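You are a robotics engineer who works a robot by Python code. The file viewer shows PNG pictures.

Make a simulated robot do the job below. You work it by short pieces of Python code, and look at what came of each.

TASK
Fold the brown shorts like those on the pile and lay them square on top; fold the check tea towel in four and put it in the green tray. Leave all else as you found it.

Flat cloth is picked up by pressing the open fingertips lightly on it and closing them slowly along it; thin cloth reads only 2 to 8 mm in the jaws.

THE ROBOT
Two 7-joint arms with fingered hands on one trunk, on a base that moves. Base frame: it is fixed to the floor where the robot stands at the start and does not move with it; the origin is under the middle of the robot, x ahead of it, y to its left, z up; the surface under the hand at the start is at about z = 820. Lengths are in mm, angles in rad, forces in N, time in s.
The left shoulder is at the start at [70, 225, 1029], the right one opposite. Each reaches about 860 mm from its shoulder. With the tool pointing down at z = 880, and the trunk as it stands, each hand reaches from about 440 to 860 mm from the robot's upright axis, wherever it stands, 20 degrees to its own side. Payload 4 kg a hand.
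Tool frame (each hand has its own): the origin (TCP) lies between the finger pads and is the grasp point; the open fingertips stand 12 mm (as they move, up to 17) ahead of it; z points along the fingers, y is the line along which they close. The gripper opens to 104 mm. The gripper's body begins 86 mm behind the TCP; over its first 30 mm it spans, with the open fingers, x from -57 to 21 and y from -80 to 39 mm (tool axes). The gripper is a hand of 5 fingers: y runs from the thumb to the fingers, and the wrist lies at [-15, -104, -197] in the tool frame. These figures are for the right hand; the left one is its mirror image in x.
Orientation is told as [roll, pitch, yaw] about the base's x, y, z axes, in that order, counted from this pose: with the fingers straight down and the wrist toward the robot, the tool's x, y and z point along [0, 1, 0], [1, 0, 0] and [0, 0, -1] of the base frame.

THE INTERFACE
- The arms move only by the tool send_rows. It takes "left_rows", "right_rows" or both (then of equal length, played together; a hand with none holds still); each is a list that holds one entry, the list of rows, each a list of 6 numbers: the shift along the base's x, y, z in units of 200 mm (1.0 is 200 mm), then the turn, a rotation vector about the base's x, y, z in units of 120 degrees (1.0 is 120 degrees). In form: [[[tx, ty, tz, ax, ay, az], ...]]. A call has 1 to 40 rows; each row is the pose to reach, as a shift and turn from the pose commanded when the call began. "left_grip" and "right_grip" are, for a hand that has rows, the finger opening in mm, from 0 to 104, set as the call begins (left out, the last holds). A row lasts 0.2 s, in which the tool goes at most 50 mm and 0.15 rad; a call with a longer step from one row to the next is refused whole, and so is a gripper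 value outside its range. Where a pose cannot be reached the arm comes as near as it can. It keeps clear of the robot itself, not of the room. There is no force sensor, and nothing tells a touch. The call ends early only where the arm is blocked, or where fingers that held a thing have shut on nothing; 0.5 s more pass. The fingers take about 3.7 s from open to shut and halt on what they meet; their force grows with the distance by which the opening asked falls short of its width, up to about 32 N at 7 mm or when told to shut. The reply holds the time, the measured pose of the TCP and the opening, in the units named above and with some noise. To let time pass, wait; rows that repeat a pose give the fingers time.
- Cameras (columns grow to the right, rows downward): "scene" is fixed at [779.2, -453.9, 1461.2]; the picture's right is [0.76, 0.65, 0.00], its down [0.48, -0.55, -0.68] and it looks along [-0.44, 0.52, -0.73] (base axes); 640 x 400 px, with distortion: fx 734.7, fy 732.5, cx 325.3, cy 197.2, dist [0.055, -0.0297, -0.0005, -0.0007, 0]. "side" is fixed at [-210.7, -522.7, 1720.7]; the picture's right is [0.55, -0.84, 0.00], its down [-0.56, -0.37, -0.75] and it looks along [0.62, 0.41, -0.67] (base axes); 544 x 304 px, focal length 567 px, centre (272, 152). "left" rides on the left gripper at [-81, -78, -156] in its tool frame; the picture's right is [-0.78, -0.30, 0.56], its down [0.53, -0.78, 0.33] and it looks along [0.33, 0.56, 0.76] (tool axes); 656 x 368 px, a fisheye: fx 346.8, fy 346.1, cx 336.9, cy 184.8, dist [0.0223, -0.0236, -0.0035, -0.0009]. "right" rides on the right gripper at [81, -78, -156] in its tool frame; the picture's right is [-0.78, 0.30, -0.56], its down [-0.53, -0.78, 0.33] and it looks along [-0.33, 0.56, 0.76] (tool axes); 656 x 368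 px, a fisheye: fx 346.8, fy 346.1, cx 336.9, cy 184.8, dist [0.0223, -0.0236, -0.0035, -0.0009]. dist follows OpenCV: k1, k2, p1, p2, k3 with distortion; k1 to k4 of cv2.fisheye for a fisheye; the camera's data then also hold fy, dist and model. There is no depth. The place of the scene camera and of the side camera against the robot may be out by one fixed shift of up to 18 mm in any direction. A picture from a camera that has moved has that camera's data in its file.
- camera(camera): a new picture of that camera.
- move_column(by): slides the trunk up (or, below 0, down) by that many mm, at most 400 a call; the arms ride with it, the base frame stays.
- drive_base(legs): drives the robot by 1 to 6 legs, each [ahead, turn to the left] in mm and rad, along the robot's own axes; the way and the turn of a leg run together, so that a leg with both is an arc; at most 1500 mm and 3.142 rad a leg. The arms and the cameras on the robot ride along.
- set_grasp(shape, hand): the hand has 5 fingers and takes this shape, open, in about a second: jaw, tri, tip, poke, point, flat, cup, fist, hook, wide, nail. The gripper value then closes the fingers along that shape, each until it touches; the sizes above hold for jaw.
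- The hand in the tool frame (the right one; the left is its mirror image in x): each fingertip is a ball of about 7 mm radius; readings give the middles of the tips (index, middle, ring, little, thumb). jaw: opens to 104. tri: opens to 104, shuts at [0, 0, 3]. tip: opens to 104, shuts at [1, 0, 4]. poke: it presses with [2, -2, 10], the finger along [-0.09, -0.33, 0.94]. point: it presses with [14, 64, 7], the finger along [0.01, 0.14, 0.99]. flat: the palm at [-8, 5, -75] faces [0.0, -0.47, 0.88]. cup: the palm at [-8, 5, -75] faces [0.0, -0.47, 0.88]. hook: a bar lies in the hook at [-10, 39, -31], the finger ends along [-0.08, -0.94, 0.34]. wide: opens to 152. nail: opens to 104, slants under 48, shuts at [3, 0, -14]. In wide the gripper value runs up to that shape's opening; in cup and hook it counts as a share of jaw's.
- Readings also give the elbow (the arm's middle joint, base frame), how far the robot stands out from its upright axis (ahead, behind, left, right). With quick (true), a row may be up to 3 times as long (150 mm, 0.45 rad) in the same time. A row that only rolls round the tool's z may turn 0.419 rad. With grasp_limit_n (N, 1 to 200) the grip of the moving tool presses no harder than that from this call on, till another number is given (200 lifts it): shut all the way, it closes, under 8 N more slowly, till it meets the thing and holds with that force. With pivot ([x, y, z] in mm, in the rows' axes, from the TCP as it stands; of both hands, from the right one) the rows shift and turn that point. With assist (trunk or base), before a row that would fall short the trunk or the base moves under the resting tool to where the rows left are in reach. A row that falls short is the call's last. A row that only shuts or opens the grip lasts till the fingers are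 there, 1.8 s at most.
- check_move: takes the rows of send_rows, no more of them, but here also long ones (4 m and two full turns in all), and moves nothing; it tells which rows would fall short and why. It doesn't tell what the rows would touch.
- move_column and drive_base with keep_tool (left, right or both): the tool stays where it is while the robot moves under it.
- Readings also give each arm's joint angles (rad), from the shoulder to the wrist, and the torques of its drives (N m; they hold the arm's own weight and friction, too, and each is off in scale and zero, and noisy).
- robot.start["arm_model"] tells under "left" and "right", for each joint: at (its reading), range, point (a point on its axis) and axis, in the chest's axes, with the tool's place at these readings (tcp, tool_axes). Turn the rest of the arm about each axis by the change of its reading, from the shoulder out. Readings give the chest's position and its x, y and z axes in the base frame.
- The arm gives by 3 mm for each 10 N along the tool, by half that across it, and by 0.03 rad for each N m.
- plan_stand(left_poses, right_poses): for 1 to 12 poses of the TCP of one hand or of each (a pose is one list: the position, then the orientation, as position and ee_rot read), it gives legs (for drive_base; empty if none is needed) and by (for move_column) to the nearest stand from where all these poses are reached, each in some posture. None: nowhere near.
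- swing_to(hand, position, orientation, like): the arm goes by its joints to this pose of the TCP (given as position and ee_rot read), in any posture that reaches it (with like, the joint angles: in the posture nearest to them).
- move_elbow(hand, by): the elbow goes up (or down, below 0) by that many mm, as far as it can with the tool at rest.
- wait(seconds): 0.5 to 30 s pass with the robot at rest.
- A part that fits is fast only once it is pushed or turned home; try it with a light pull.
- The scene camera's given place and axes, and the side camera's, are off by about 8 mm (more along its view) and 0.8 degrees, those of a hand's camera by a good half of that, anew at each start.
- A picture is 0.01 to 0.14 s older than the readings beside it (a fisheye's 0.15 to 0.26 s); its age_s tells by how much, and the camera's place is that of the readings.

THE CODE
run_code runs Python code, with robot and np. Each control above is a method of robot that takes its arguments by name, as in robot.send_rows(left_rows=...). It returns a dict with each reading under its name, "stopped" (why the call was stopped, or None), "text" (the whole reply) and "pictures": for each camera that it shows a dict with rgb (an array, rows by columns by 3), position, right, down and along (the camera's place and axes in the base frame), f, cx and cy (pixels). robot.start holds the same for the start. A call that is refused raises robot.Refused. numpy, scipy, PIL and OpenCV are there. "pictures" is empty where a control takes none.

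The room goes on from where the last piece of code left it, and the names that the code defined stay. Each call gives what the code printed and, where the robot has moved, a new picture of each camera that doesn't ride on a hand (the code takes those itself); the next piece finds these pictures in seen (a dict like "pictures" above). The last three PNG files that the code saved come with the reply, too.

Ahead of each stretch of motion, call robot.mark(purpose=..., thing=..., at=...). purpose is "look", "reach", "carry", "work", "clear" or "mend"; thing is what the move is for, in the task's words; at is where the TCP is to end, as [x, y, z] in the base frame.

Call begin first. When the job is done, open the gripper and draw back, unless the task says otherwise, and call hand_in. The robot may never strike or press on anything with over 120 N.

Request:
begin()

```text
The code runs in /workdir/runs/start0.
t: 0.0
left_position: [499.1, 50.8, 1042.4]
left_ee_rot: [0.0, 0.0, -0.002]
left_grip_width: 103.7
left_shape: jaw
left_fingertips: [[-5.2, 58.2, 3.0], [10.9, 58.6, 3.7], [27.4, 59.7, 0.4], [42.4, 57.6, -18.5], [0.6, -59.2, 2.0]]
left_joint angles: [1.977, 0.48, -1.368, 1.848, 1.389, -1.712, 1.332]
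left_joint torques: [16.97, 0.25, 5.61, -2.58, -0.83, 0.56, 0.16]
left_elbow: [346.0, 360.0, 1152.0]
right_position: [473.8, -419.7, 1021.0]
right_ee_rot: [0.0, 0.0, 0.0]
right_grip_width: 103.7
right_shape: jaw
right_fingertips: [[5.3, 58.3, 3.3], [-10.7, 58.5, 4.0], [-27.9, 58.9, -0.6], [-43.2, 57.2, -19.7], [-0.4, -59.5, 2.0]]
right_joint angles: [0.108, 2.012, 0.161, 1.876, 1.841, -1.075, 0.393]
right_joint torques: [4.57, 8.75, 5.8, -2.88, -0.12, 0.75, 0.07]
right_elbow: [74.0, -522.0, 1175.0]
trunk travel left (down, up): [-524.0, 416.0]
robot x, y, heading: [0.2, 2.9, -0.004]
stands out: [580.0, 270.0, 430.0, 600.0]
chest position: [0.2, -0.1, 1029.4]
chest axes: [[1.0, 0.0, -0.0001], [0.0, 1.0, 0.0001], [0.0001, -0.0001, 1.0]]
at 0 s; pictures: scene, side
```

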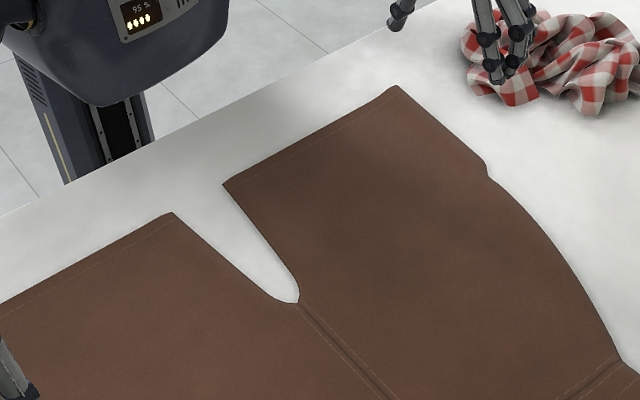

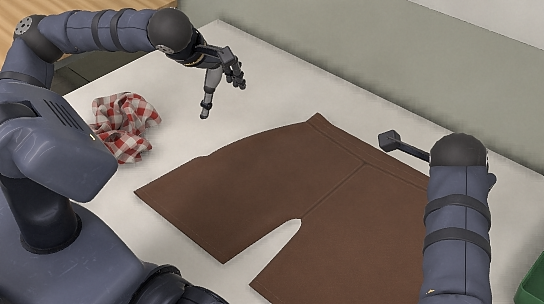

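```python
from PIL import Image
import cv2, json
print(robot.start.keys())
def sv(p,name,s=2):
    im=Image.fromarray(p['rgb']); im=im.resize((im.width*s,im.height*s),Image.LANCZOS); im.save(name)
P={}
for c in ['left','right']:
    r=robot.camera(camera=c)
    p=r['pictures'][c]; P[c]=p
    print({k:v for k,v in p.items() if k!='rgb'})
    sv(p,c+'.png')
for c in ['scene','side']:
    p=robot.start['pictures'][c]; P[c]=p
    print({k:v for k,v in p.items() if k!='rgb'})
sv(P['side'],'side.png',3)
print(robot.start['arm_model'])
```

```text
dict_keys(['stopped', 'text', 't', 'left_position', 'left_ee_rot', 'left_grip_width', 'left_shape', 'left_fingertips', 'left_joint angles', 'left_joint torques', 'left_elbow', 'right_position', 'right_ee_rot', 'right_grip_width', 'right_shape', 'right_fingertips', 'right_joint angles', 'right_joint torques', 'right_elbow', 'trunk travel left (down, up)', 'robot x, y, heading', 'stands out', 'chest position', 'chest axes', 'pictures', 'arm_model'])
{'position': array([ 420.8,  -31.4, 1198.1]), 'right': array([-0.2957, -0.7759, -0.5572]), 'down': array([-0.7761,  0.5353, -0.3334]), 'along': array([ 0.557 ,  0.3339, -0.7605]), 'f': 346.8, 'cx': 336.9, 'cy': 184.8, 'fy': 346.1, 'dist': array([ 0.0223, -0.0236, -0.0035, -0.0009]), 'model': 'fisheye', 'age_s': 0.207}
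{'position': array([ 396. , -338.8, 1176.4]), 'right': array([ 0.2959, -0.7759,  0.5572]), 'down': array([-0.7759, -0.5355, -0.3333]), 'along': array([ 0.557 , -0.3337, -0.7606]), 'f': 346.8, 'cx': 336.9, 'cy': 184.8, 'fy': 346.1, 'dist': array([ 0.0223, -0.0236, -0.0035, -0.0009]), 'model': 'fisheye', 'age_s': 0.168}
{'position': array([ 779.2, -453.9, 1461.2]), 'right': array([0.7579, 0.6523, 0.    ]), 'down': array([ 0.4771, -0.5543, -0.682 ]), 'along': array([-0.4449,  0.5169, -0.7314]), 'f': 734.7, 'cx': 325.3, 'cy': 197.2, 'fy': 732.5, 'dist': array([ 0.055 , -0.0297, -0.0005, -0.0007,  0.    ]), 'model': 'radial', 'age_s': 0.051}
{'position': array([-210.7, -522.7, 1720.7]), 'right': array([ 0.5496, -0.8355,  0.    ]), 'down': array([-0.557 , -0.3664, -0.7454]), 'along': array([ 0.6227,  0.4096, -0.6667]), 'f': 567.3, 'cx': 272.0, 'cy': 152.0, 'age_s': 0.046}
{'left': {'at': [1.97693, 0.48049, -1.36851, 1.84813, 1.38876, -1.71217, 1.33186], 'range': [[-1.15192, 2.96706], [-0.40143, 2.56563], [-2.56563, 2.56563], [0.03491, 2.51327], [-2.86234, 2.86234], [-2.00713, 2.00713], [-3.00197, 3.00197]], 'point': [[69.9, 155.1, 0.1], [69.9, 225.1, 0.0], [150.5, 270.9, 34.7], [345.4, 360.3, 122.9], [372.9, 269.0, 156.8], [394.1, 66.2, 210.3], [427.3, 66.1, 166.4]], 'axis': [[0.0, -1.0, 0.0001], [-0.3951, 0.0001, 0.9186], [-0.8146, -0.4622, -0.3503], [0.4724, -0.1782, -0.8632], [-0.1007, 0.962, -0.2537], [-0.7757, -0.2356, -0.5855], [-0.6026, 0.001, 0.798]], 'slides': [False, False, False, False, False, False, False], 'tcp': [498.8, 51.0, 13.2], 'tool_axes': [[0.0015, 1.0, -0.0001], [1.0, -0.0015, 0.001], [0.001, -0.0001, -1.0]]}, 'right': {'at': [0.10751, 2.01236, 0.16005, 1.87571, 1.84097, -1.0753, 0.39252], 'range': [[-1.15192, 2.96706], [-0.40143, 2.56563], [-2.56563, 2.56563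], [0.03491, 2.51327], [-2.86234, 2.86234], [-2.00713, 2.00713], [-3.00197, 3.00197]], 'point': [[69.9, -154.9, 0.1], [69.9, -224.9, 0.1], [65.3, -314.4, 42.2], [74.0, -521.8, 145.4], [171.7, -505.3, 165.9], [368.9, -434.4, 189.1], [402.0, -434.4, 145.2]], 'axis': [[0.0, -1.0, 0.0001], [-0.9942, 0.0, -0.1074], [-0.0459, -0.904, 0.4251], [-0.2543, 0.4221, 0.8702], [0.9353, 0.3364, 0.1102], [0.3051, -0.924, 0.2306], [0.6024, -0.0003, -0.7982]], 'slides': [False, False, False, False, False, False, False], 'tcp': [473.5, -419.4, -8.0], 'tool_axes': [[0.0002, 1.0, -0.0002], [1.0, -0.0002, 0.0008], [0.0008, -0.0002, -1.0]]}}
at 0 s; pictures: left.png, right.png, side.png
```

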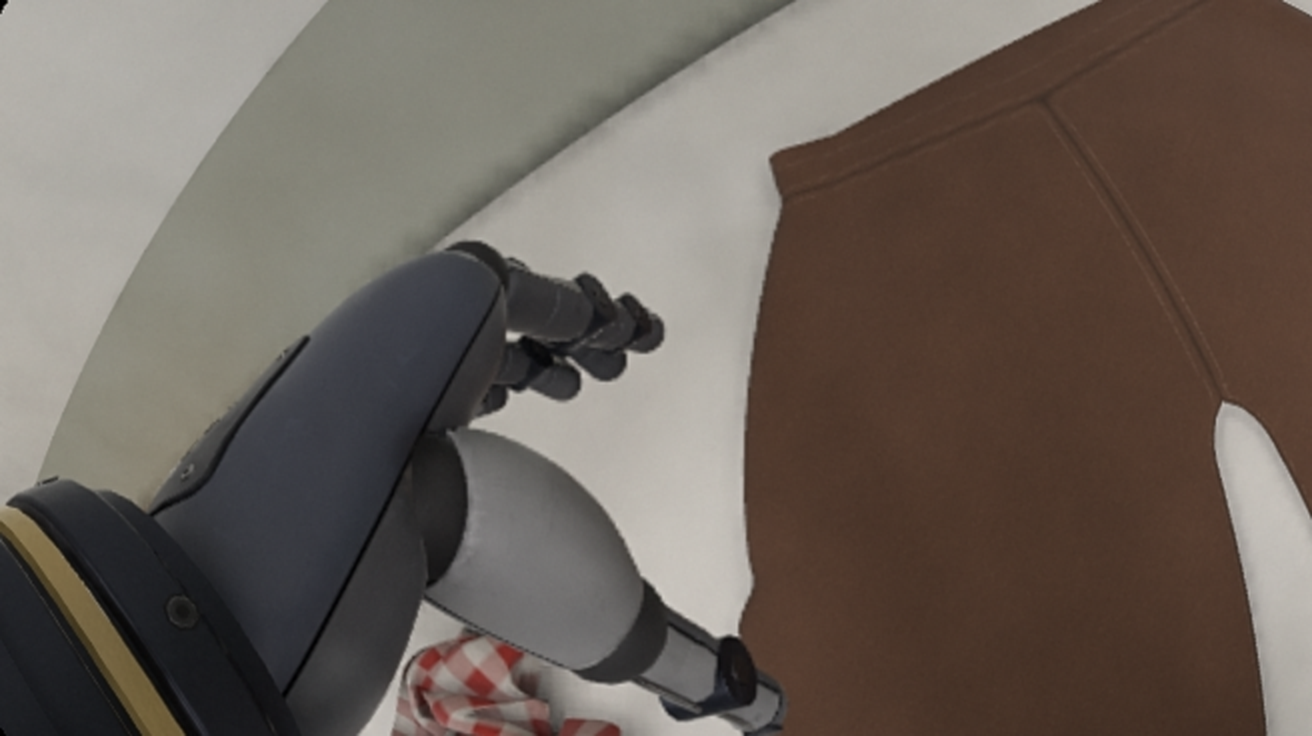

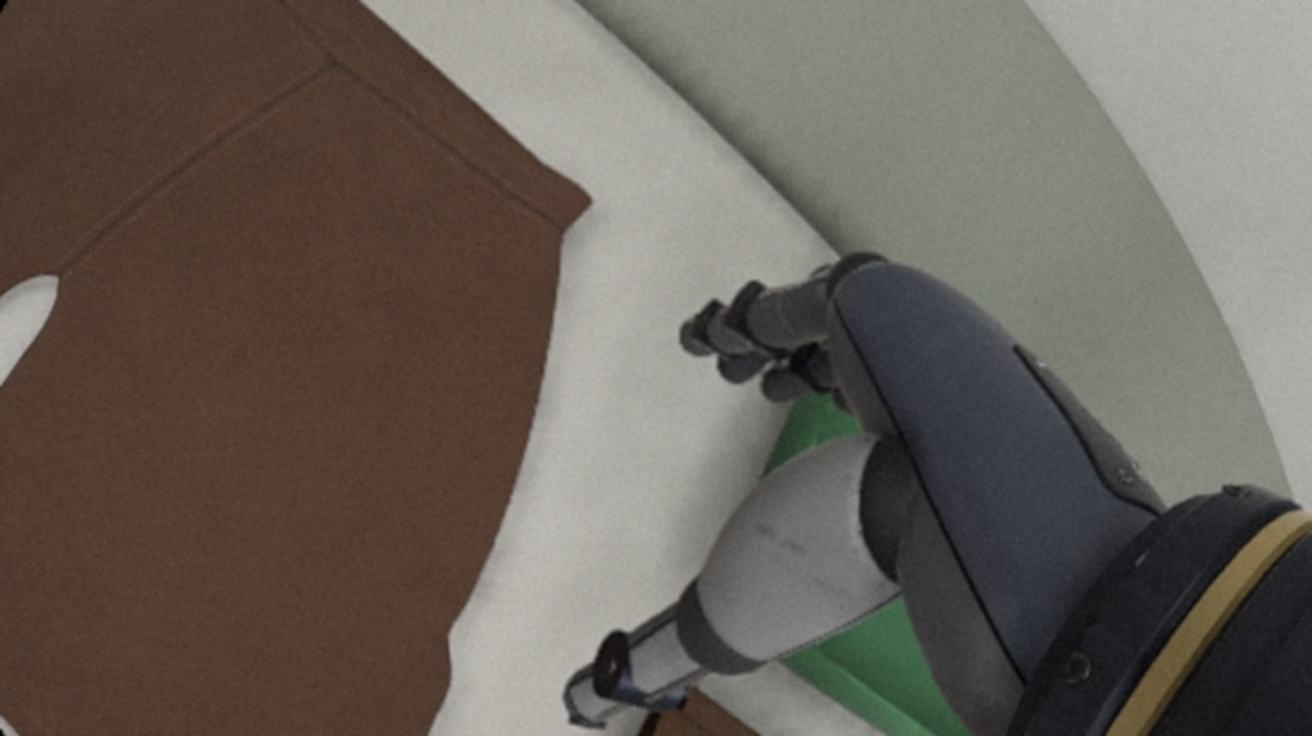

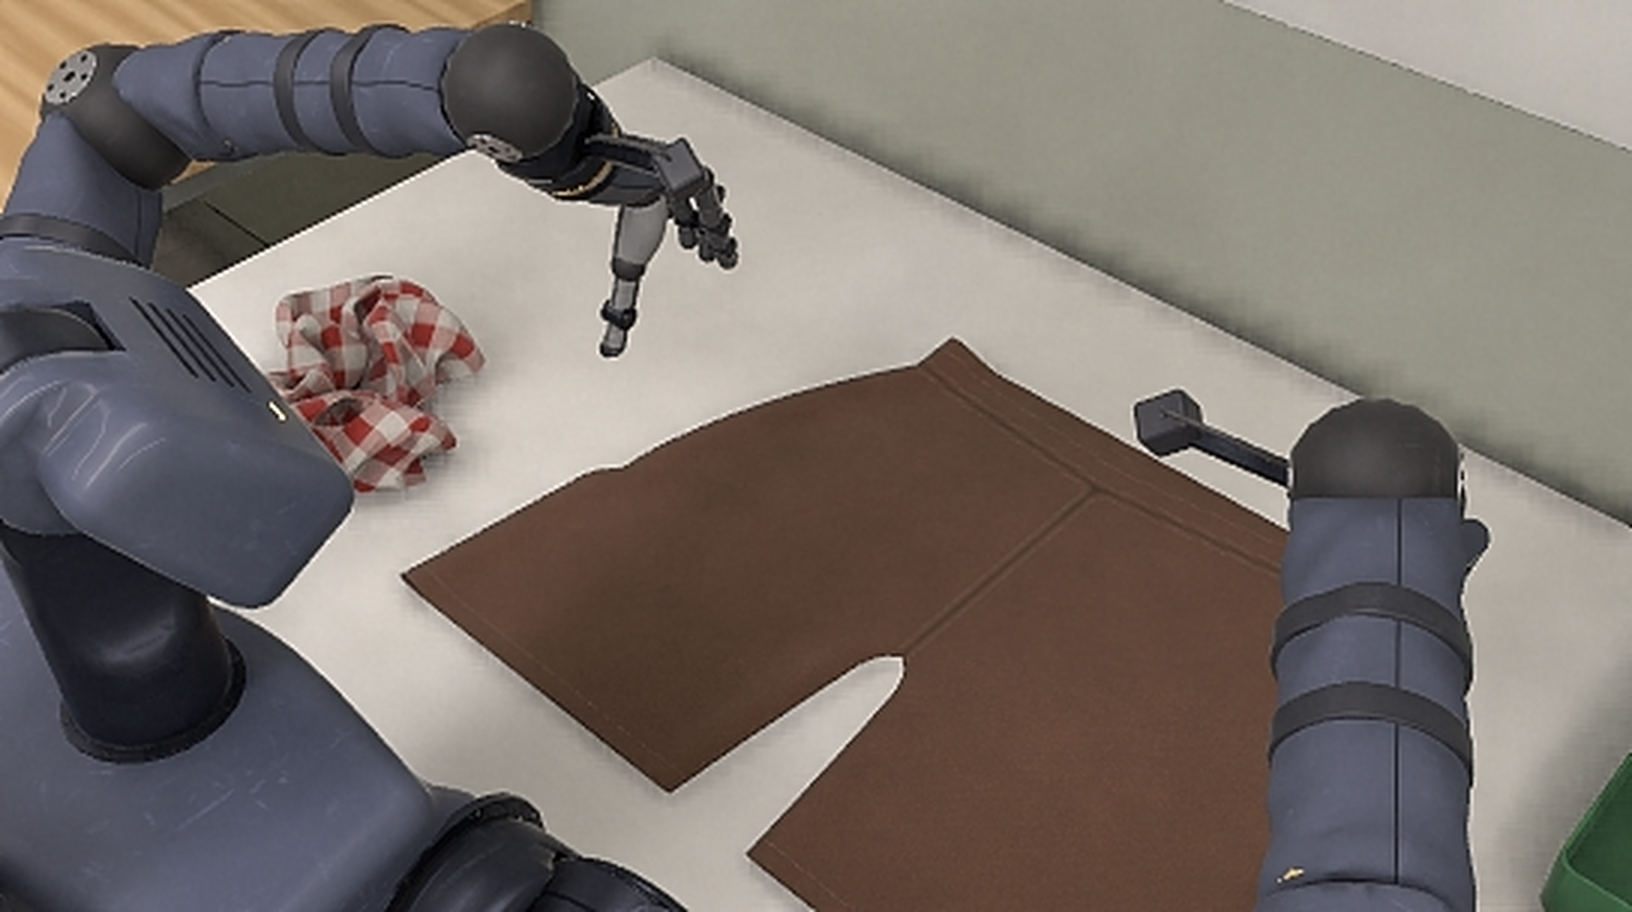

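```python
from PIL import ImageDraw
from scipy.spatial.transform import Rotation as Rot
def proj(p,X):
    X=np.asarray(X,float); d=X-p['position']
    x=d@p['right']; y=d@p['down']; z=d@p['along']
    fx=p['f']; fy=p.get('fy',fx); m=p.get('model')
    if m=='fisheye':
        r=np.hypot(x,y); th=np.arctan2(r,z); k=p['dist']
        thd=th*(1+k[0]*th**2+k[1]*th**4+k[2]*th**6+k[3]*th**8)
        s=thd/np.maximum(r,1e-9); u=fx*x*s+p['cx']; v=fy*y*s+p['cy']; ok=th<1.35
    else:
        a=x/z;b=y/z; ok=(z>0)&(a*a+b*b<1)
        if m=='radial':
            k1,k2,p1,p2,k3=p['dist']; r2=a*a+b*b; g=1+k1*r2+k2*r2**2+k3*r2**3
            a,b=a*g+2*p1*a*b+p2*(r2+2*a*a), b*g+p1*(r2+2*b*b)+2*p2*a*b
        u=fx*a+p['cx']; v=fy*b+p['cy']
    return np.where(ok,u,-1e4),np.where(ok,v,-1e4)
def ray(p,u,v):
    fx=p['f']; fy=p.get('fy',fx); m=p.get('model')
    a=(u-p['cx'])/fx; b=(v-p['cy'])/fy
    if m=='fisheye':
        thd=np.hypot(a,b); th=thd; k=p['dist']
        for i in range(30): th=thd/(1+k[0]*th**2+k[1]*th**4+k[2]*th**6+k[3]*th**8)
        s=np.sin(th)/max(thd,1e-9); d=np.array([a*s,b*s,np.cos(th)])
    else:
        if m=='radial':
            K=np.array([[fx,0,p['cx']],[0,fy,p['cy']],[0,0,1]])
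            a,b=cv2.undistortPoints(np.array([[[u,v]]],float),K,np.array(p['dist']))[0,0]
        d=np.array([a,b,1.])
    d=d[0]*p['right']+d[1]*p['down']+d[2]*p['along']
    return d/np.linalg.norm(d)
def onz(p,u,v,z=820):
    d=ray(p,u,v); return p['position']+d*(z-p['position'][2])/d[2]
def tri(obs):
    A=np.zeros((3,3));b=np.zeros(3)
    for p,u,v in obs:
        d=ray(p,u,v); M=np.eye(3)-np.outer(d,d); A+=M; b+=M@p['position']
    X=np.linalg.solve(A,b)
    return X,[round(float(np.linalg.norm(np.cross(X-p['position'],ray(p,u,v)))),1) for p,u,v in obs]
def ortho(p,name=None,z=820,xr=(150,950),yr=(-950,550),s=1.0,grid=100,gain=1.0):
    xs=np.arange(xr[1],xr[0],-1/s); ys=np.arange(yr[1],yr[0],-1/s)
    Y,X=np.meshgrid(ys,xs)
    u,v=proj(p,np.stack([X,Y,np.full_like(X,z)],-1))
    im=cv2.remap(p['rgb'],u.astype(np.float32),v.astype(np.float32),cv2.INTER_CUBIC)
    if gain!=1: im=np.clip(im*float(gain),0,255).astype(np.uint8)
    I=Image.fromarray(im)
    if grid:
        D=ImageDraw.Draw(I,'RGBA')
        for x in range(int(np.ceil(xr[0]/grid))*grid,xr[1],grid):
            D.line([(0,(xr[1]-x)*s),(I.width,(xr[1]-x)*s)],fill=(0,255,255,70)); D.text((2,(xr[1]-x)*s),str(x),fill=(255,255,0,255))
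        for y in range(int(np.ceil(yr[0]/grid))*grid,yr[1],grid):
            D.line([((yr[1]-y)*s,0),((yr[1]-y)*s,I.height)],fill=(0,255,255,70)); D.text(((yr[1]-y)*s+2,2),str(y),fill=(255,255,0,255))
    if name: I.save(name)
    return I
def stack(ims,name,h=False):
    if h:
        I=Image.new('RGB',(sum(i.width for i in ims),max(i.height for i in ims))); x=0
        for i in ims: I.paste(i,(x,0)); x+=i.width
    else:
        I=Image.new('RGB',(max(i.width for i in ims),sum(i.height for i in ims))); y=0
        for i in ims: I.paste(i,(0,y)); y+=i.height
    I.save(name)
ortho(P['side'],'o1.png'); ortho(P['scene'],'o2.png'); stack([ortho(P['left']),ortho(P['right'])],'o3.png')
print('crotch',tri([(P['scene'],298,302),(P['side'],903/3-.33,657/3-.33),(P['left'],1224/2-.25,401/2-.25),(P['right'],59/2-.25,276/2-.25)]))
print('crotch',tri([(P['left'],1224/2-.25,401/2-.25),(P['right'],59/2-.25,276/2-.25)]))
print('wb',tri([(P['left'],1042/2-.25,99/2-.25),(P['right'],334/2-.25,62/2-.25)]))
```

```text
crotch (array([ 477.62377953, -146.49485875,  833.58953123]), [6.2, 5.0, 1.9, 11.3])
crotch (array([ 482.50062267, -150.32434486,  817.52056622]), [0.9, 0.9])
wb (array([ 707.55841824, -185.66909807,  821.15560481]), [1.2, 1.2])
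at 0 s; pictures: o1.png, o2.png, o3.png
```

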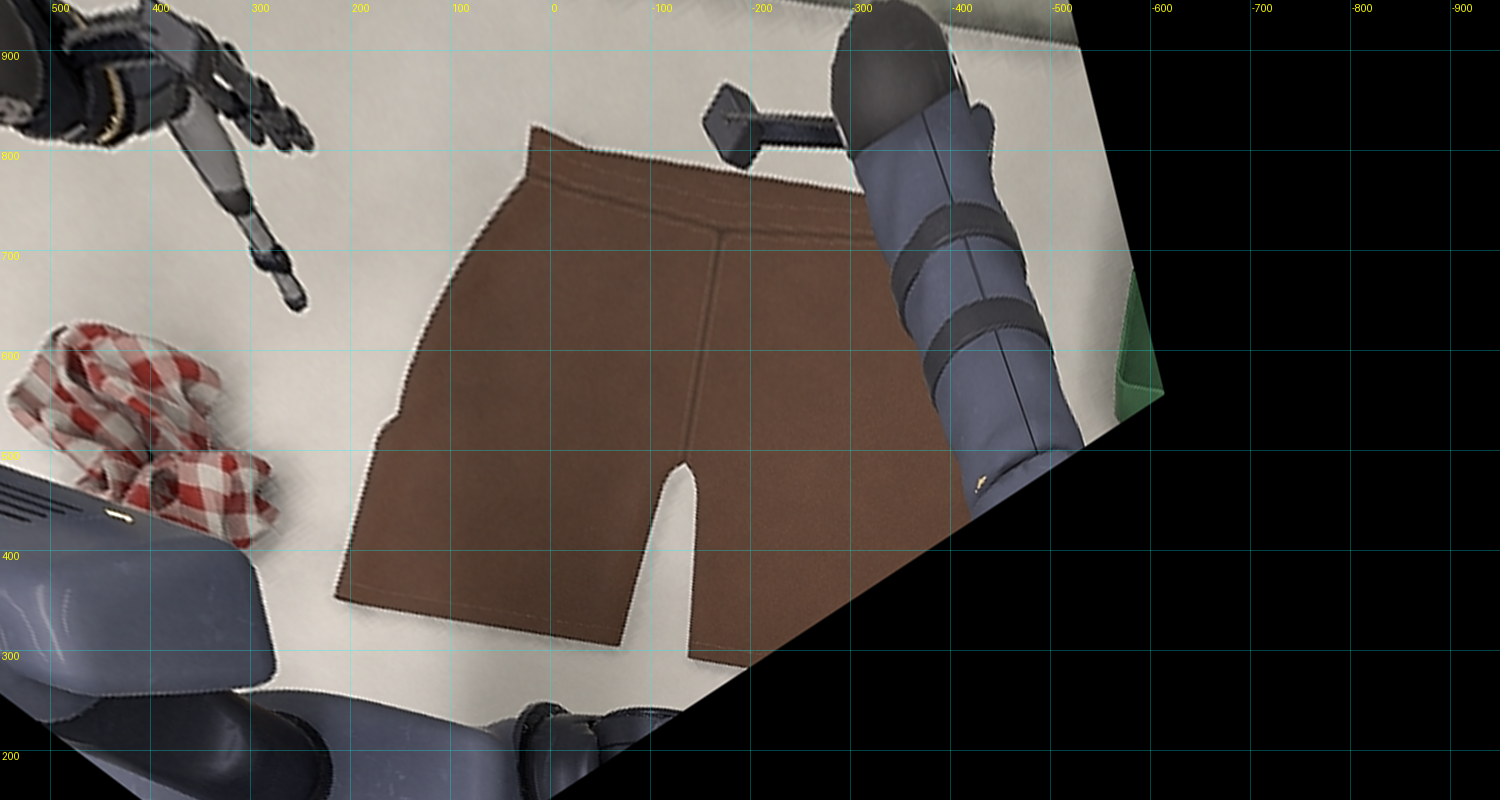

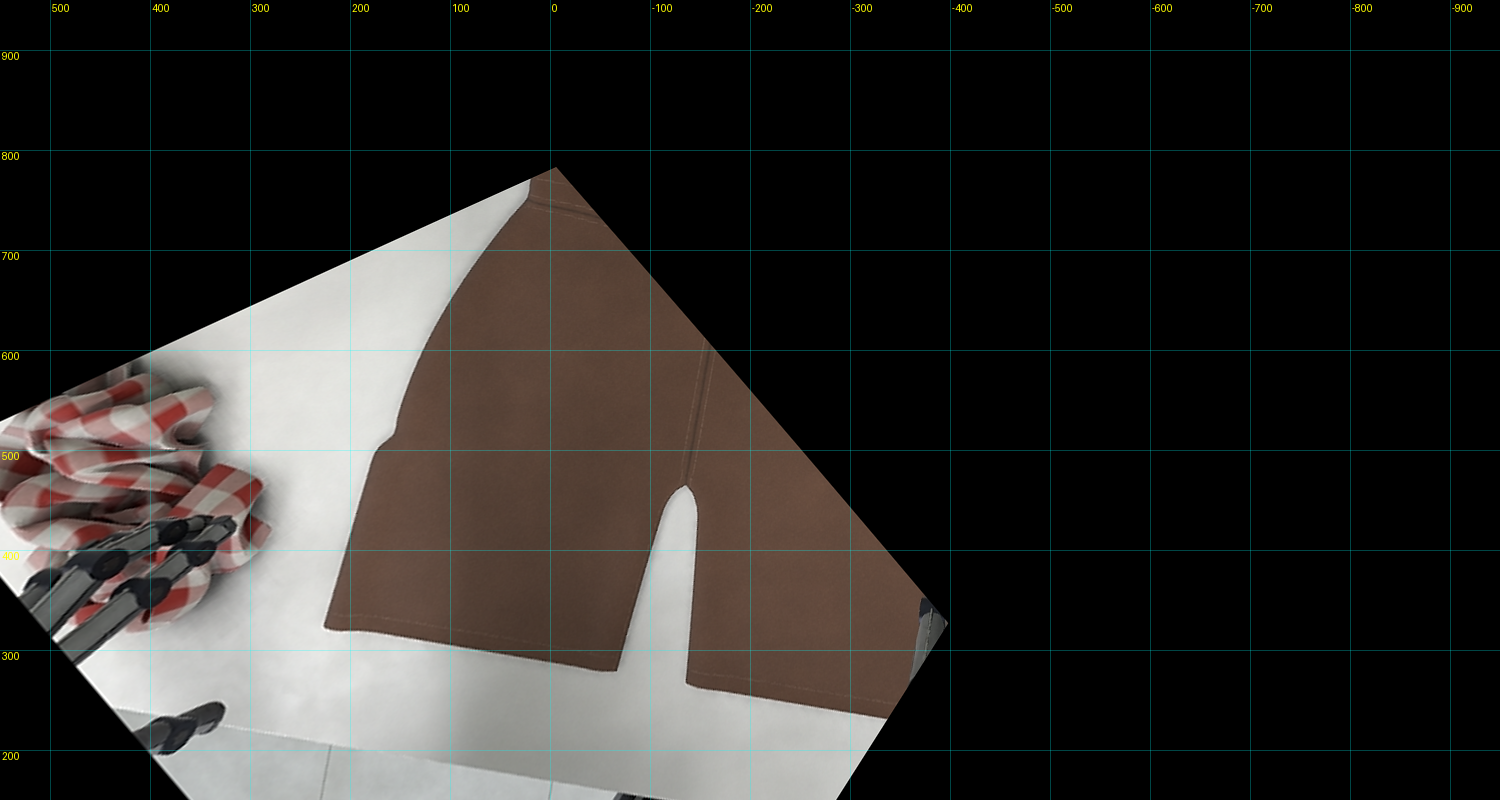

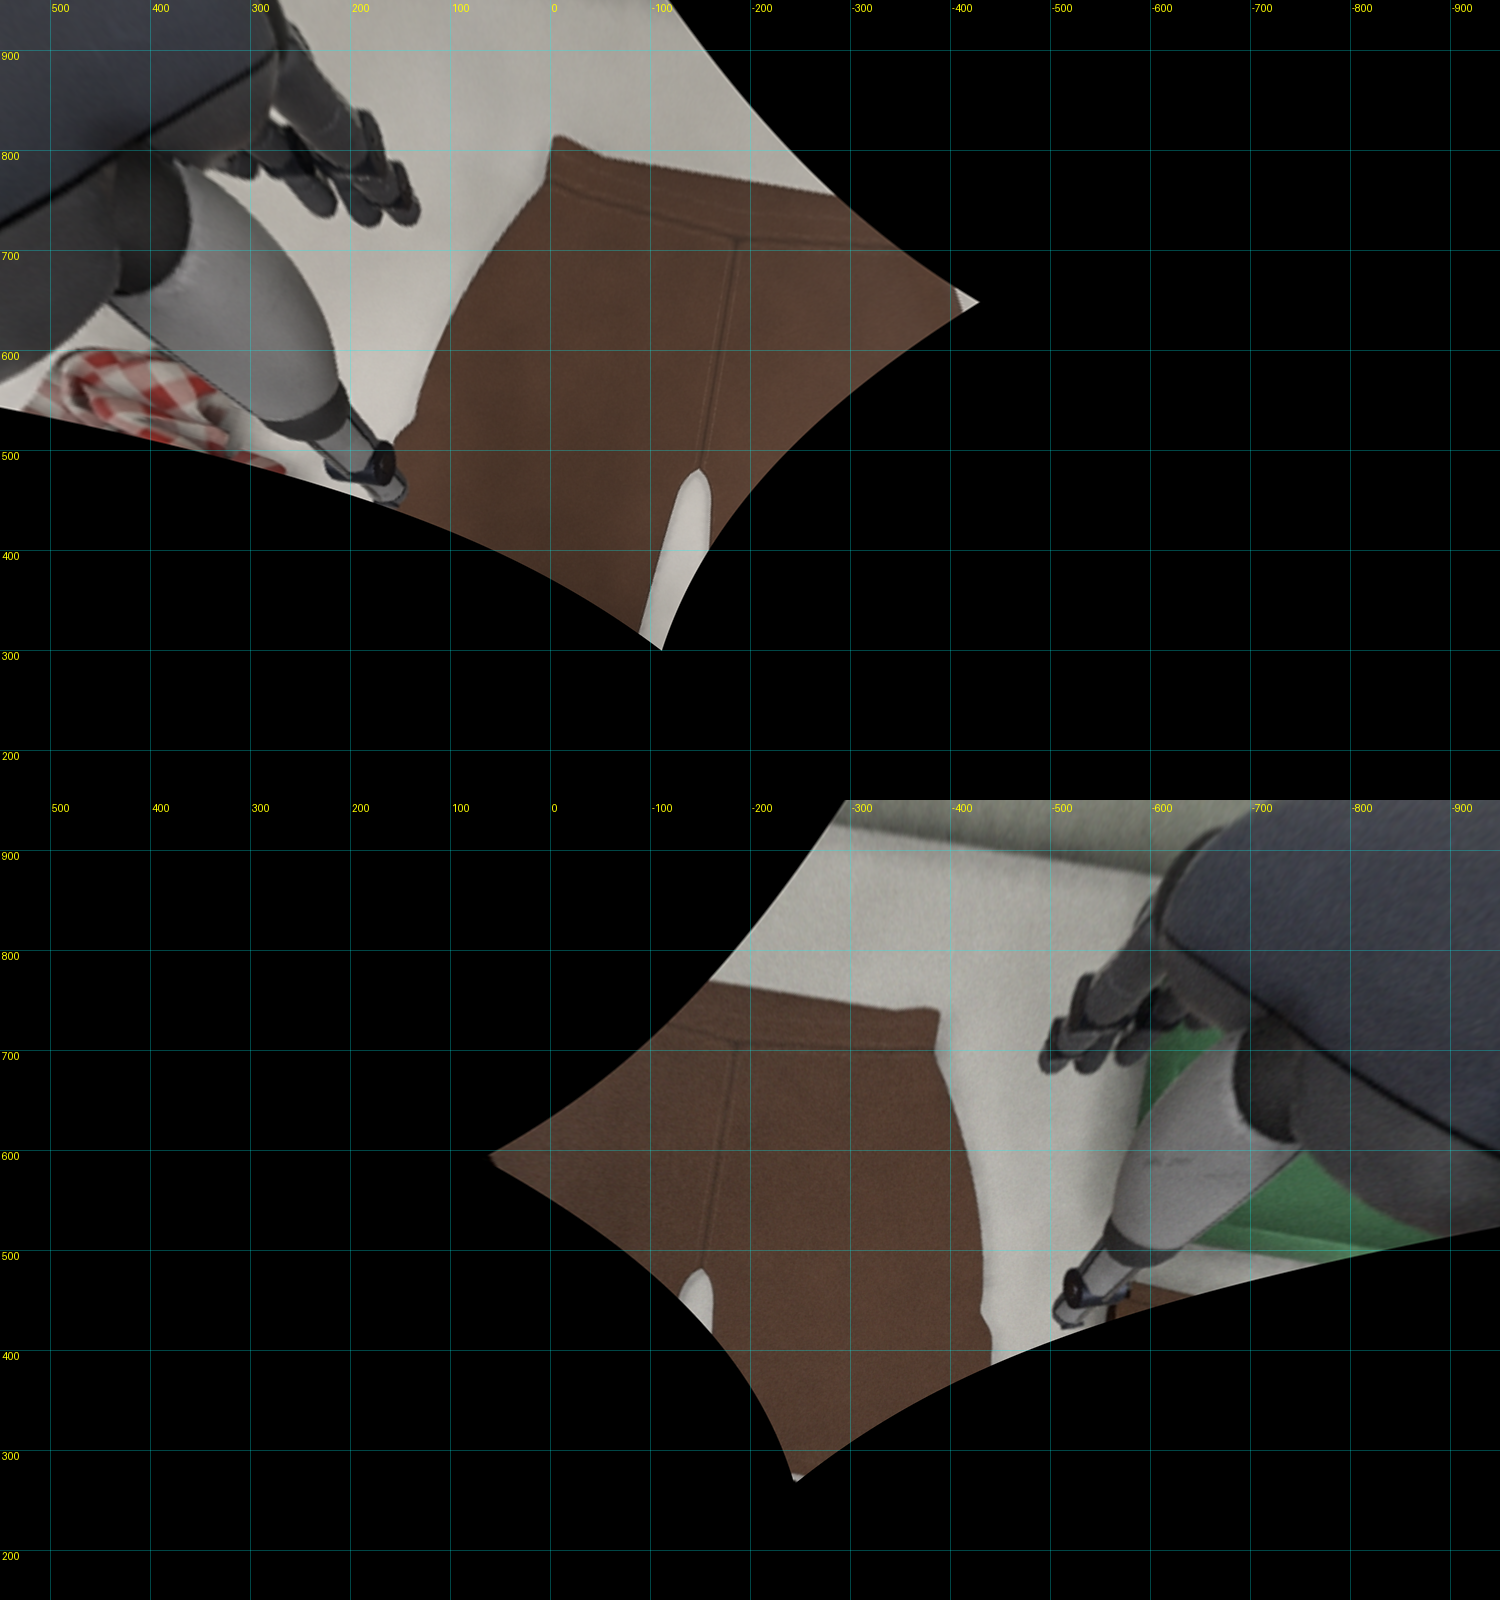

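```python
R0=np.array([[0,1,0],[1,0,0],[0,0,-1.]]).T
def Rm(rpy): return Rot.from_euler('xyz',rpy).as_matrix()@R0
def rpy_of(R): return Rot.from_matrix(R@R0.T).as_euler('xyz')
S=robot.start
CAMT={}
for h in ['left','right']:
    R=Rm(S[h+'_ee_rot']); p=P[h]
    CAMT[h]=dict(position=R.T@(p['position']-np.array(S[h+'_position'])),right=R.T@p['right'],down=R.T@p['down'],along=R.T@p['along'])
def simcam(h,pos,rpy):
    R=Rm(rpy); c=dict(P[h]); c['position']=np.array(pos)+R@CAMT[h]['position']
    for k in ['right','down','along']: c[k]=R@CAMT[h][k]
    return c
cmd={h:(np.array(S[h+'_position'],float),Rm(S[h+'_ee_rot'])) for h in ['left','right']}
last=S
def rows_of(h,poses):
    p0,Ra=cmd[h]
    return [[list(map(float,np.r_[(np.array(p)-p0)/200, Rot.from_matrix(R@Ra.T).as_rotvec()/np.radians(120)])) for p,R in poses]]
def show(r):
    for h in ['left','right']:
        print(h,r[h+'_position'],r[h+'_ee_rot'],'grip',r[h+'_grip_width'],'q',r[h+'_joint angles'],'elb',r[h+'_elbow'])
    print('t',r['t'],'stopped',r['stopped'],'base',r['robot x, y, heading'],'chest',r['chest position'])
def sync(r,hands=('left','right')):
    global last
    last=r
    for h in hands: cmd[h]=(np.array(r[h+'_position'],float),Rm(r[h+'_ee_rot']))
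def chk(left=None,right=None):
    kw={}
    if left: kw['left_rows']=rows_of('left',[(p,Rm(o) if np.ndim(o)==1 else o) for p,o in left])
    if right: kw['right_rows']=rows_of('right',[(p,Rm(o) if np.ndim(o)==1 else o) for p,o in right])
    r=robot.check_move(**kw); print(r['text']); return r
pts=np.array([[470,-570,850],[230,-600,850],[190,-880,850],[430,-850,850],[520,-570,850],[720,-600,850],[480,-880,850],[700,-860,850]])
ims=[]
for pos,rpy in [([330,-650,1150],[0,0,-1.2]),([300,-680,1130],[0,0.3,-1.2]),([350,-720,1130],[0,0.5,-0.8]),([350,-750,1150],[0.,0.5,-0.4])]:
    c=simcam('right',pos,rpy); u,v=proj(c,pts); I=Image.fromarray(P['right']['rgb']); D=ImageDraw.Draw(I)
    D.polygon(list(zip(u[:4],v[:4])),outline='red'); D.polygon(list(zip(u[[4,5,7,6]],v[[4,5,7,6]])),outline='lime'); ims.append(I)
    print(c['position'].round(),c['along'].round(2))
    chk(right=[(pos,rpy)])
stack(ims,'a.png')
```

```text
[ 377. -548. 1305.] [-0.11 -0.64 -0.76]
every row is in reach
right fingertips at the last pose, as now bent (base frame): [[356.0, -702.0, 1147.0], [341.0, -709.0, 1146.0], [325.0, -715.0, 1150.0], [310.0, -719.0, 1169.0], [308.0, -595.0, 1148.0]]
[ 365. -624. 1301.] [-0.2  -0.41 -0.89]
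every row is in reach
right fingertips at the last pose, as now bent (base frame): [[325.0, -729.0, 1110.0], [310.0, -735.0, 1109.0], [294.0, -743.0, 1113.0], [282.0, -751.0, 1132.0], [279.0, -627.0, 1146.0]]
[ 412. -668. 1304.] [-0.15 -0.32 -0.93]
right hand would fall short: row 1 (row 1: the arm is stretched; short by 22.0 mm and 0.052 rad; the last pose is in reach with the trunk moved by 50.0 mm; with assist the robot looks for a place from which the rows are in reach)
right fingertips at the last pose, as now bent (base frame): [[389.0, -751.0, 1100.0], [377.0, -763.0, 1098.0], [366.0, -777.0, 1102.0], [360.0, -792.0, 1120.0], [313.0, -682.0, 1157.0]]
[ 387. -678. 1324.] [-0.02 -0.36 -0.93]
right hand would fall short: row 1 (row 1: the arm is stretched; short by 65.0 mm and 0.122 rad; the last pose is in reach with the trunk moved by 150.0 mm; with assist the robot looks for a place from which the rows are in reach)
right fingertips at the last pose, as now bent (base frame): [[398.0, -764.0, 1120.0], [391.0, -779.0, 1118.0], [387.0, -796.0, 1122.0], [388.0, -813.0, 1140.0], [301.0, -729.0, 1177.0]]
at 0 s; pictures: scene, side, a.png
```

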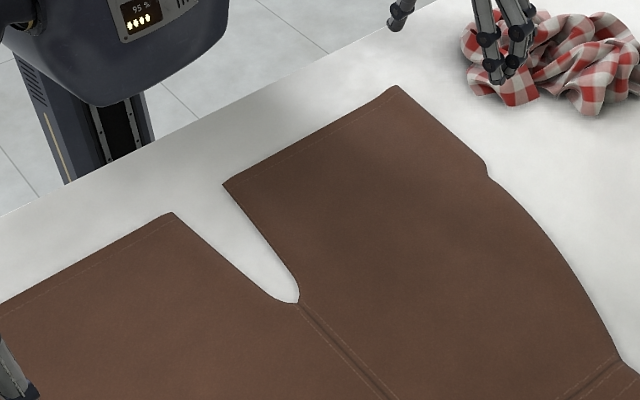

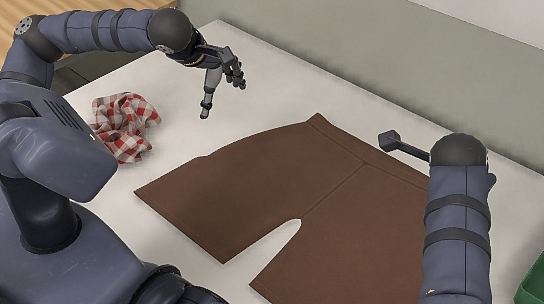

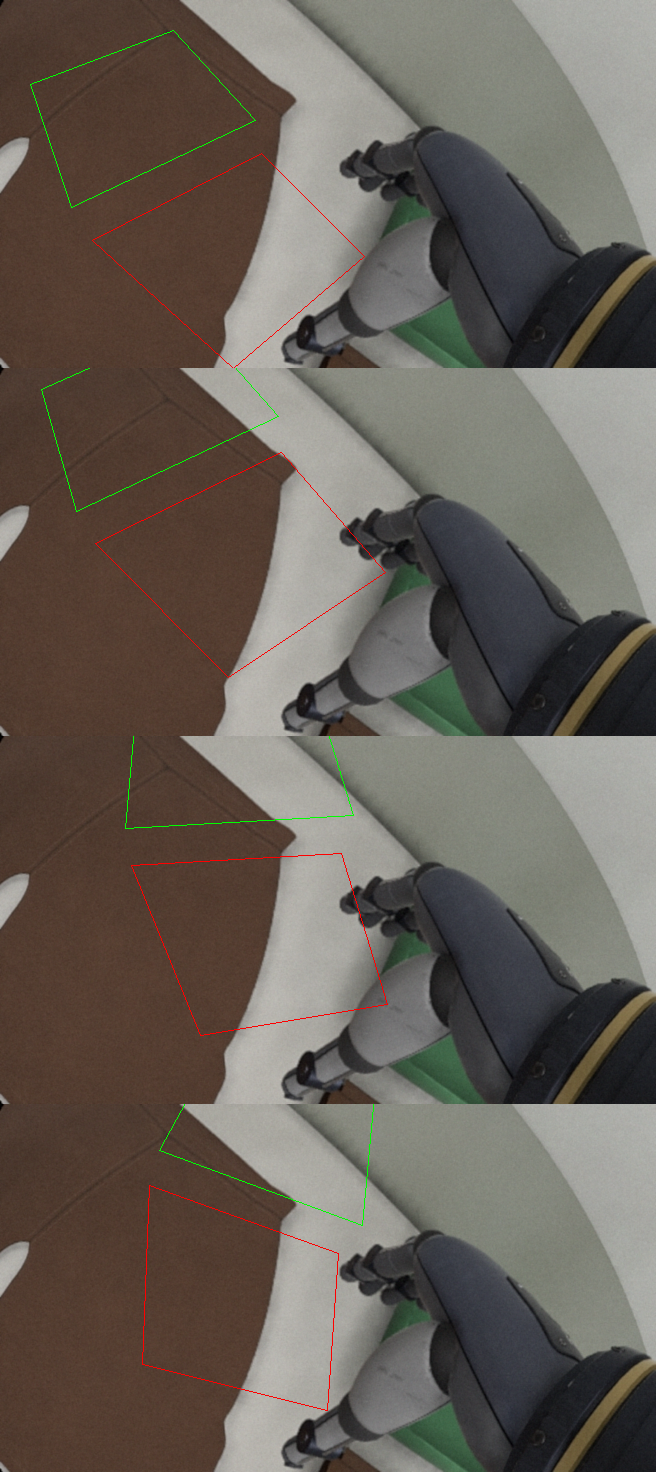

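```python
from scipy.spatial.transform import Slerp
def asR(o): return Rm(o) if np.ndim(o)==1 else np.array(o)
def seg(a,b,n,ease=False):
    sl=Slerp([0,1],Rot.from_matrix([a[1],b[1]])); out=[]
    for i in range(1,n+1):
        t=i/n
        if ease: t=0.5*t+0.5*(1-np.cos(np.pi*t))/2
        out.append((a[0]+(b[0]-a[0])*t, sl(t).as_matrix()))
    return out
def nsteps(a,b,v,w):
    return max(1,int(np.ceil(max(np.linalg.norm(b[0]-a[0])/v,Rot.from_matrix(b[1]@a[1].T).magnitude()/w)-1e-6)))
def path(left=None,right=None,v=42,w=0.13,start=None):
    W={h:[(np.array(p,float),asR(o)) for p,o in x] for h,x in [('left',left),('right',right)] if x}
    cur={h:(start or cmd)[h] for h in W}; out={h:[] for h in W}
    N=len(next(iter(W.values())))
    for i in range(N):
        vi=v[i] if np.ndim(v) else v
        n=max(nsteps(cur[h],W[h][i],vi,w) for h in W)
        for h in W: out[h]+=seg(cur[h],W[h][i],n); cur[h]=W[h][i]
    return out
def play(pp,lg=None,rg=None,verbose=True,**kw):
    global last
    N=len(next(iter(pp.values())))
    for i0 in range(0,N,40):
        k=dict(kw)
        for h in pp: k[h+'_rows']=rows_of(h,pp[h][i0:i0+40])
        if i0==0:
            if lg is not None: k['left_grip']=lg
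            if rg is not None: k['right_grip']=rg
        r=robot.send_rows(**k); last=r
        if r['stopped']:
            print('STOPPED',r['text']); sync(r,pp.keys()); return r
        for h in pp:
            cmd[h]=pp[h][i0:i0+40][-1]
            e=np.linalg.norm(cmd[h][0]-r[h+'_position'])
            if e>6: print('off',h,round(e,1)); print(r['text'][:400])
    if verbose: show(r)
    return r
def go(left=None,right=None,v=42,w=0.13,**kw): return play(path(left,right,v,w),**kw)
def snap(c):
    return robot.camera(camera=c)['pictures'][c]
robot.mark(purpose='look',thing='pile of folded shorts and green tray',at=[330,-670,1120])
r=go(right=[([330,-670,1120],[0,0,-1.2])])
print(r['text'])
robot.wait(seconds=0.5)
p1=snap('right'); sv(p1,'a.png'); ortho(p1,'b.png',xr=(50,850),yr=(-1100,-300),s=1.3,gain=1.3)
```

```text
left [499.2, 50.7, 1042.2] [0.0, 0.0, -0.002] grip 103.7 q [1.977, 0.48, -1.368, 1.848, 1.389, -1.712, 1.332] elb [346.0, 360.0, 1152.0]
right [329.3, -670.3, 1120.4] [0.002, 0.002, -1.199] grip 103.7 q [0.456, 2.255, -0.29, 1.473, 1.665, -1.447, 0.89] elb [-3.0, -484.0, 1221.0]
t 2.5 stopped None base [0.2, 2.9, -0.004] chest [0.2, -0.1, 1029.3]
t: 2.5
left_position: [499.2, 50.7, 1042.2]
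left_ee_rot: [0.0, 0.0, -0.002]
left_grip_width: 103.7
left_shape: jaw
left_fingertips: [[-5.2, 58.2, 3.0], [10.9, 58.6, 3.7], [27.4, 59.7, 0.4], [42.4, 57.6, -18.5], [0.6, -59.2, 2.0]]
left_joint angles: [1.977, 0.48, -1.368, 1.848, 1.389, -1.712, 1.332]
left_joint torques: [17.68, 0.35, 5.56, -2.71, -0.79, 0.52, 0.13]
left_elbow: [346.0, 360.0, 1152.0]
right_position: [329.3, -670.3, 1120.4]
right_ee_rot: [0.002, 0.002, -1.199]
right_grip_width: 103.7
right_shape: jaw
right_fingertips: [[5.3, 58.3, 3.3], [-10.7, 58.5, 4.0], [-27.9, 58.9, -0.6], [-43.2, 57.2, -19.7], [-0.4, -59.5, 2.0]]
right_joint angles: [0.456, 2.255, -0.29, 1.473, 1.665, -1.447, 0.89]
right_joint torques: [1.57, 10.14, 4.89, -2.91, -0.43, 0.53, -0.03]
right_elbow: [-3.0, -484.0, 1221.0]
right joints allow a turn about the tool's z of: [1.571, -1.92]
trunk travel left (down, up): [-524.0, 416.0]
robot x, y, heading: [0.2, 2.9, -0.004]
stands out: [580.0, 270.0, 430.0, 750.0]
chest position: [0.2, -0.1, 1029.3]
chest axes: [[1.0, 0.0, -0.0001], [0.0, 1.0, 0.0001], [0.0001, -0.0001, 1.0]]
at 3 s; pictures: scene, side, a.png, b.png
```

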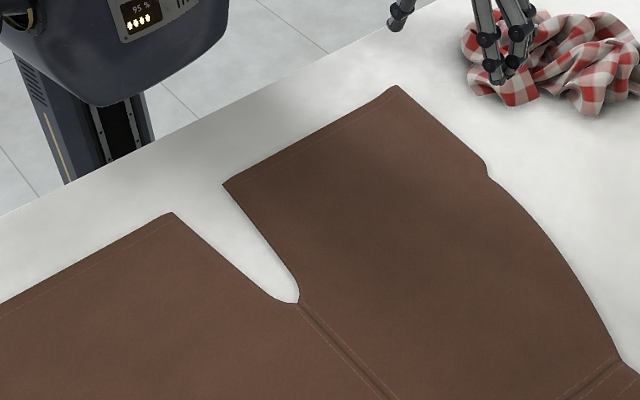

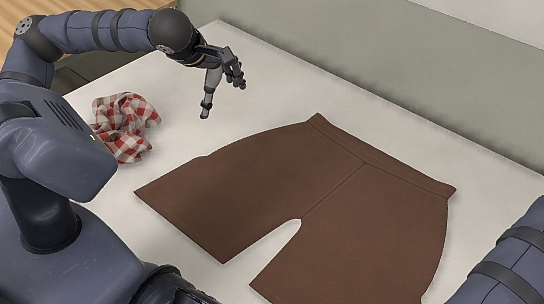

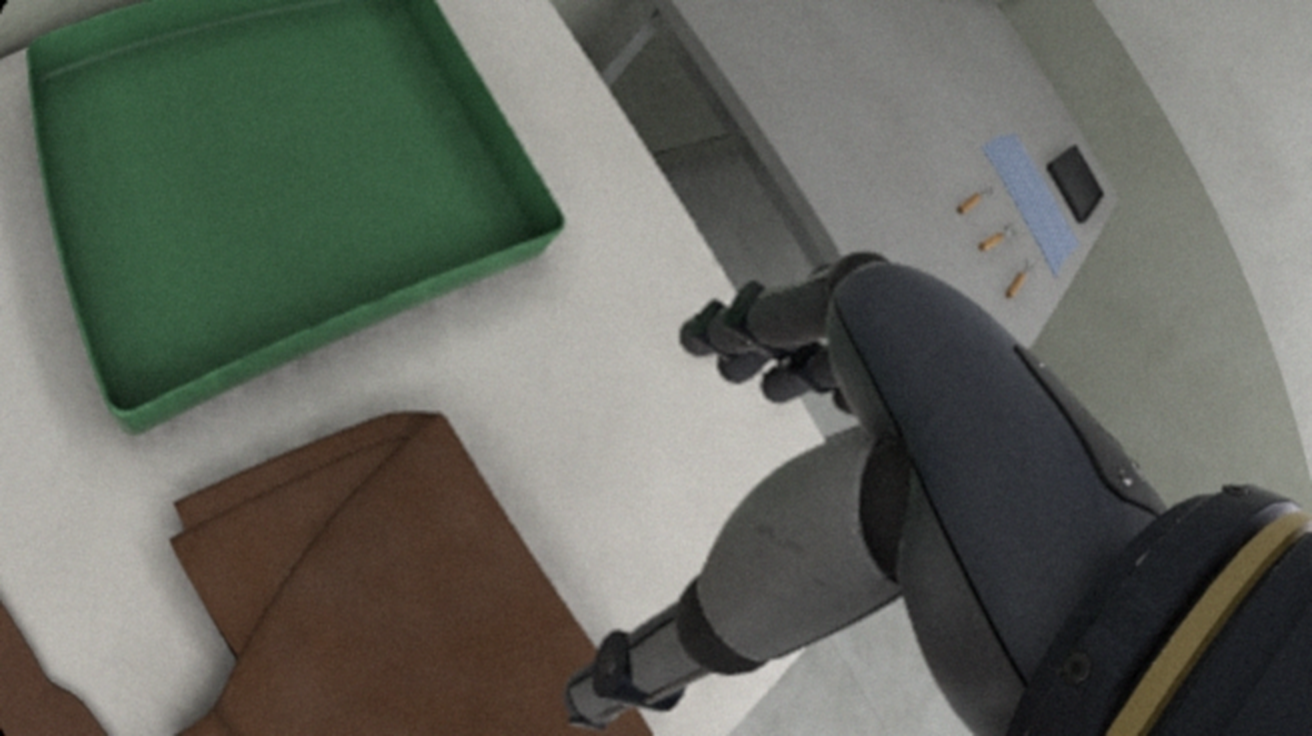

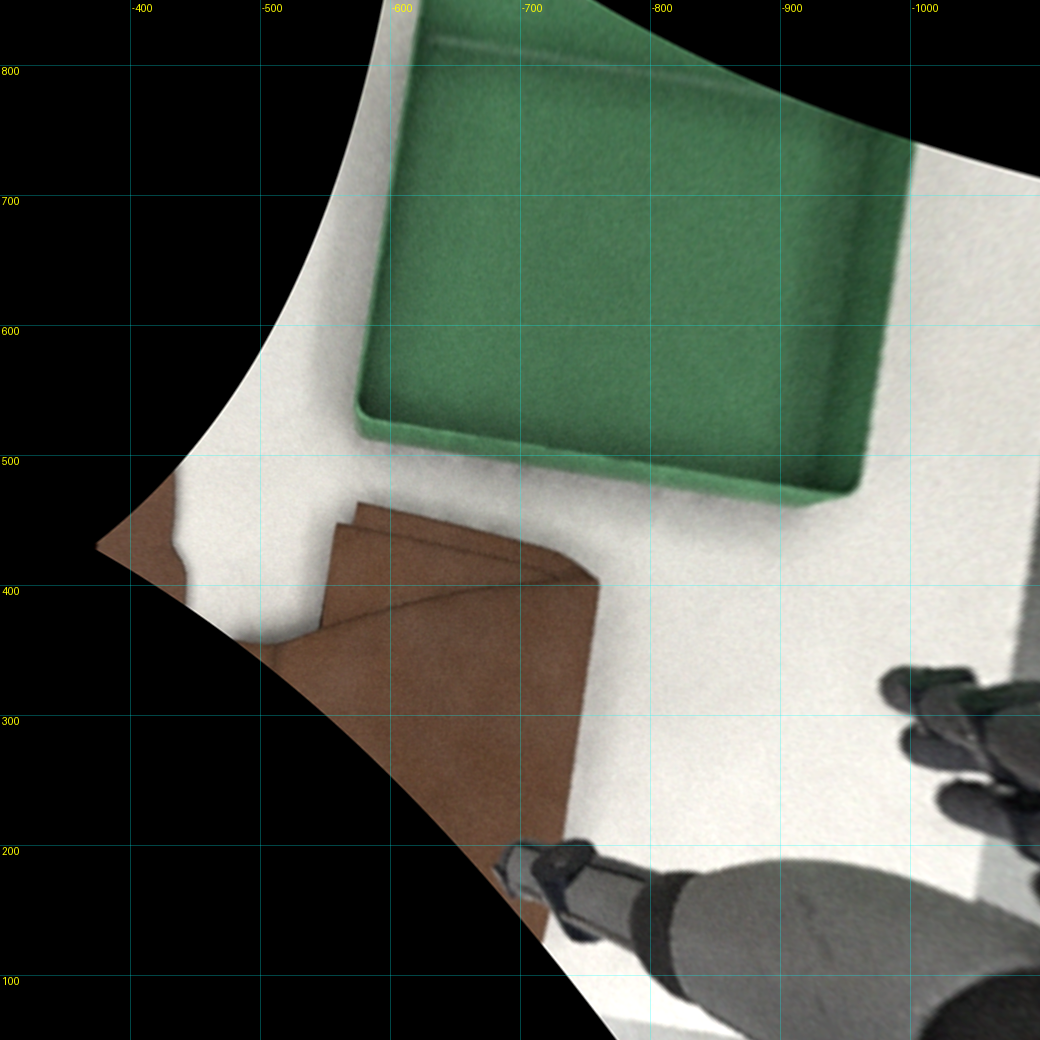

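```python
pts=np.array([[470,-470,840],[130,-420,840],[90,-720,840],[420,-770,840]])
ims=[]
for pos,rpy in [([200,-600,1100],[0,0.25,-1.3]),([230,-620,1080],[0,0.4,-1.2]),([250,-560,1080],[0,0.2,-1.7]),([200,-620,1100],[0.,0.3,-1.6])]:
    c=simcam('right',pos,rpy); u,v=proj(c,pts); I=Image.fromarray(p1['rgb']); D=ImageDraw.Draw(I)
    D.polygon(list(zip(u[:4],v[:4])),outline='red'); ims.append(I)
    print(c['position'].round(),c['along'].round(2))
    chk(right=[(pos,rpy)])
stack(ims,'a.png')
```

```text
[ 268. -543. 1270.] [-0.23 -0.43 -0.87]
every row is in reach
right fingertips at the last pose, as now bent (base frame): [[220.0, -652.0, 1083.0], [204.0, -657.0, 1082.0], [188.0, -662.0, 1086.0], [174.0, -669.0, 1105.0], [184.0, -544.0, 1113.0]]
[ 301. -580. 1253.] [-0.23 -0.32 -0.92]
every row is in reach
right fingertips at the last pose, as now bent (base frame): [[254.0, -666.0, 1055.0], [239.0, -673.0, 1054.0], [223.0, -681.0, 1057.0], [211.0, -691.0, 1076.0], [210.0, -568.0, 1101.0]]
[ 336. -525. 1248.] [-0.38 -0.35 -0.86]
every row is in reach
right fingertips at the last pose, as now bent (base frame): [[249.0, -616.0, 1066.0], [232.0, -615.0, 1065.0], [215.0, -614.0, 1069.0], [200.0, -613.0, 1088.0], [257.0, -502.0, 1090.0]]
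[ 282. -594. 1271.] [-0.34 -0.3  -0.89]
every row is in reach
right fingertips at the last pose, as now bent (base frame): [[204.0, -675.0, 1080.0], [187.0, -675.0, 1079.0], [170.0, -675.0, 1083.0], [155.0, -679.0, 1102.0], [202.0, -563.0, 1116.0]]
at 3 s; pictures: scene, side, a.png
```

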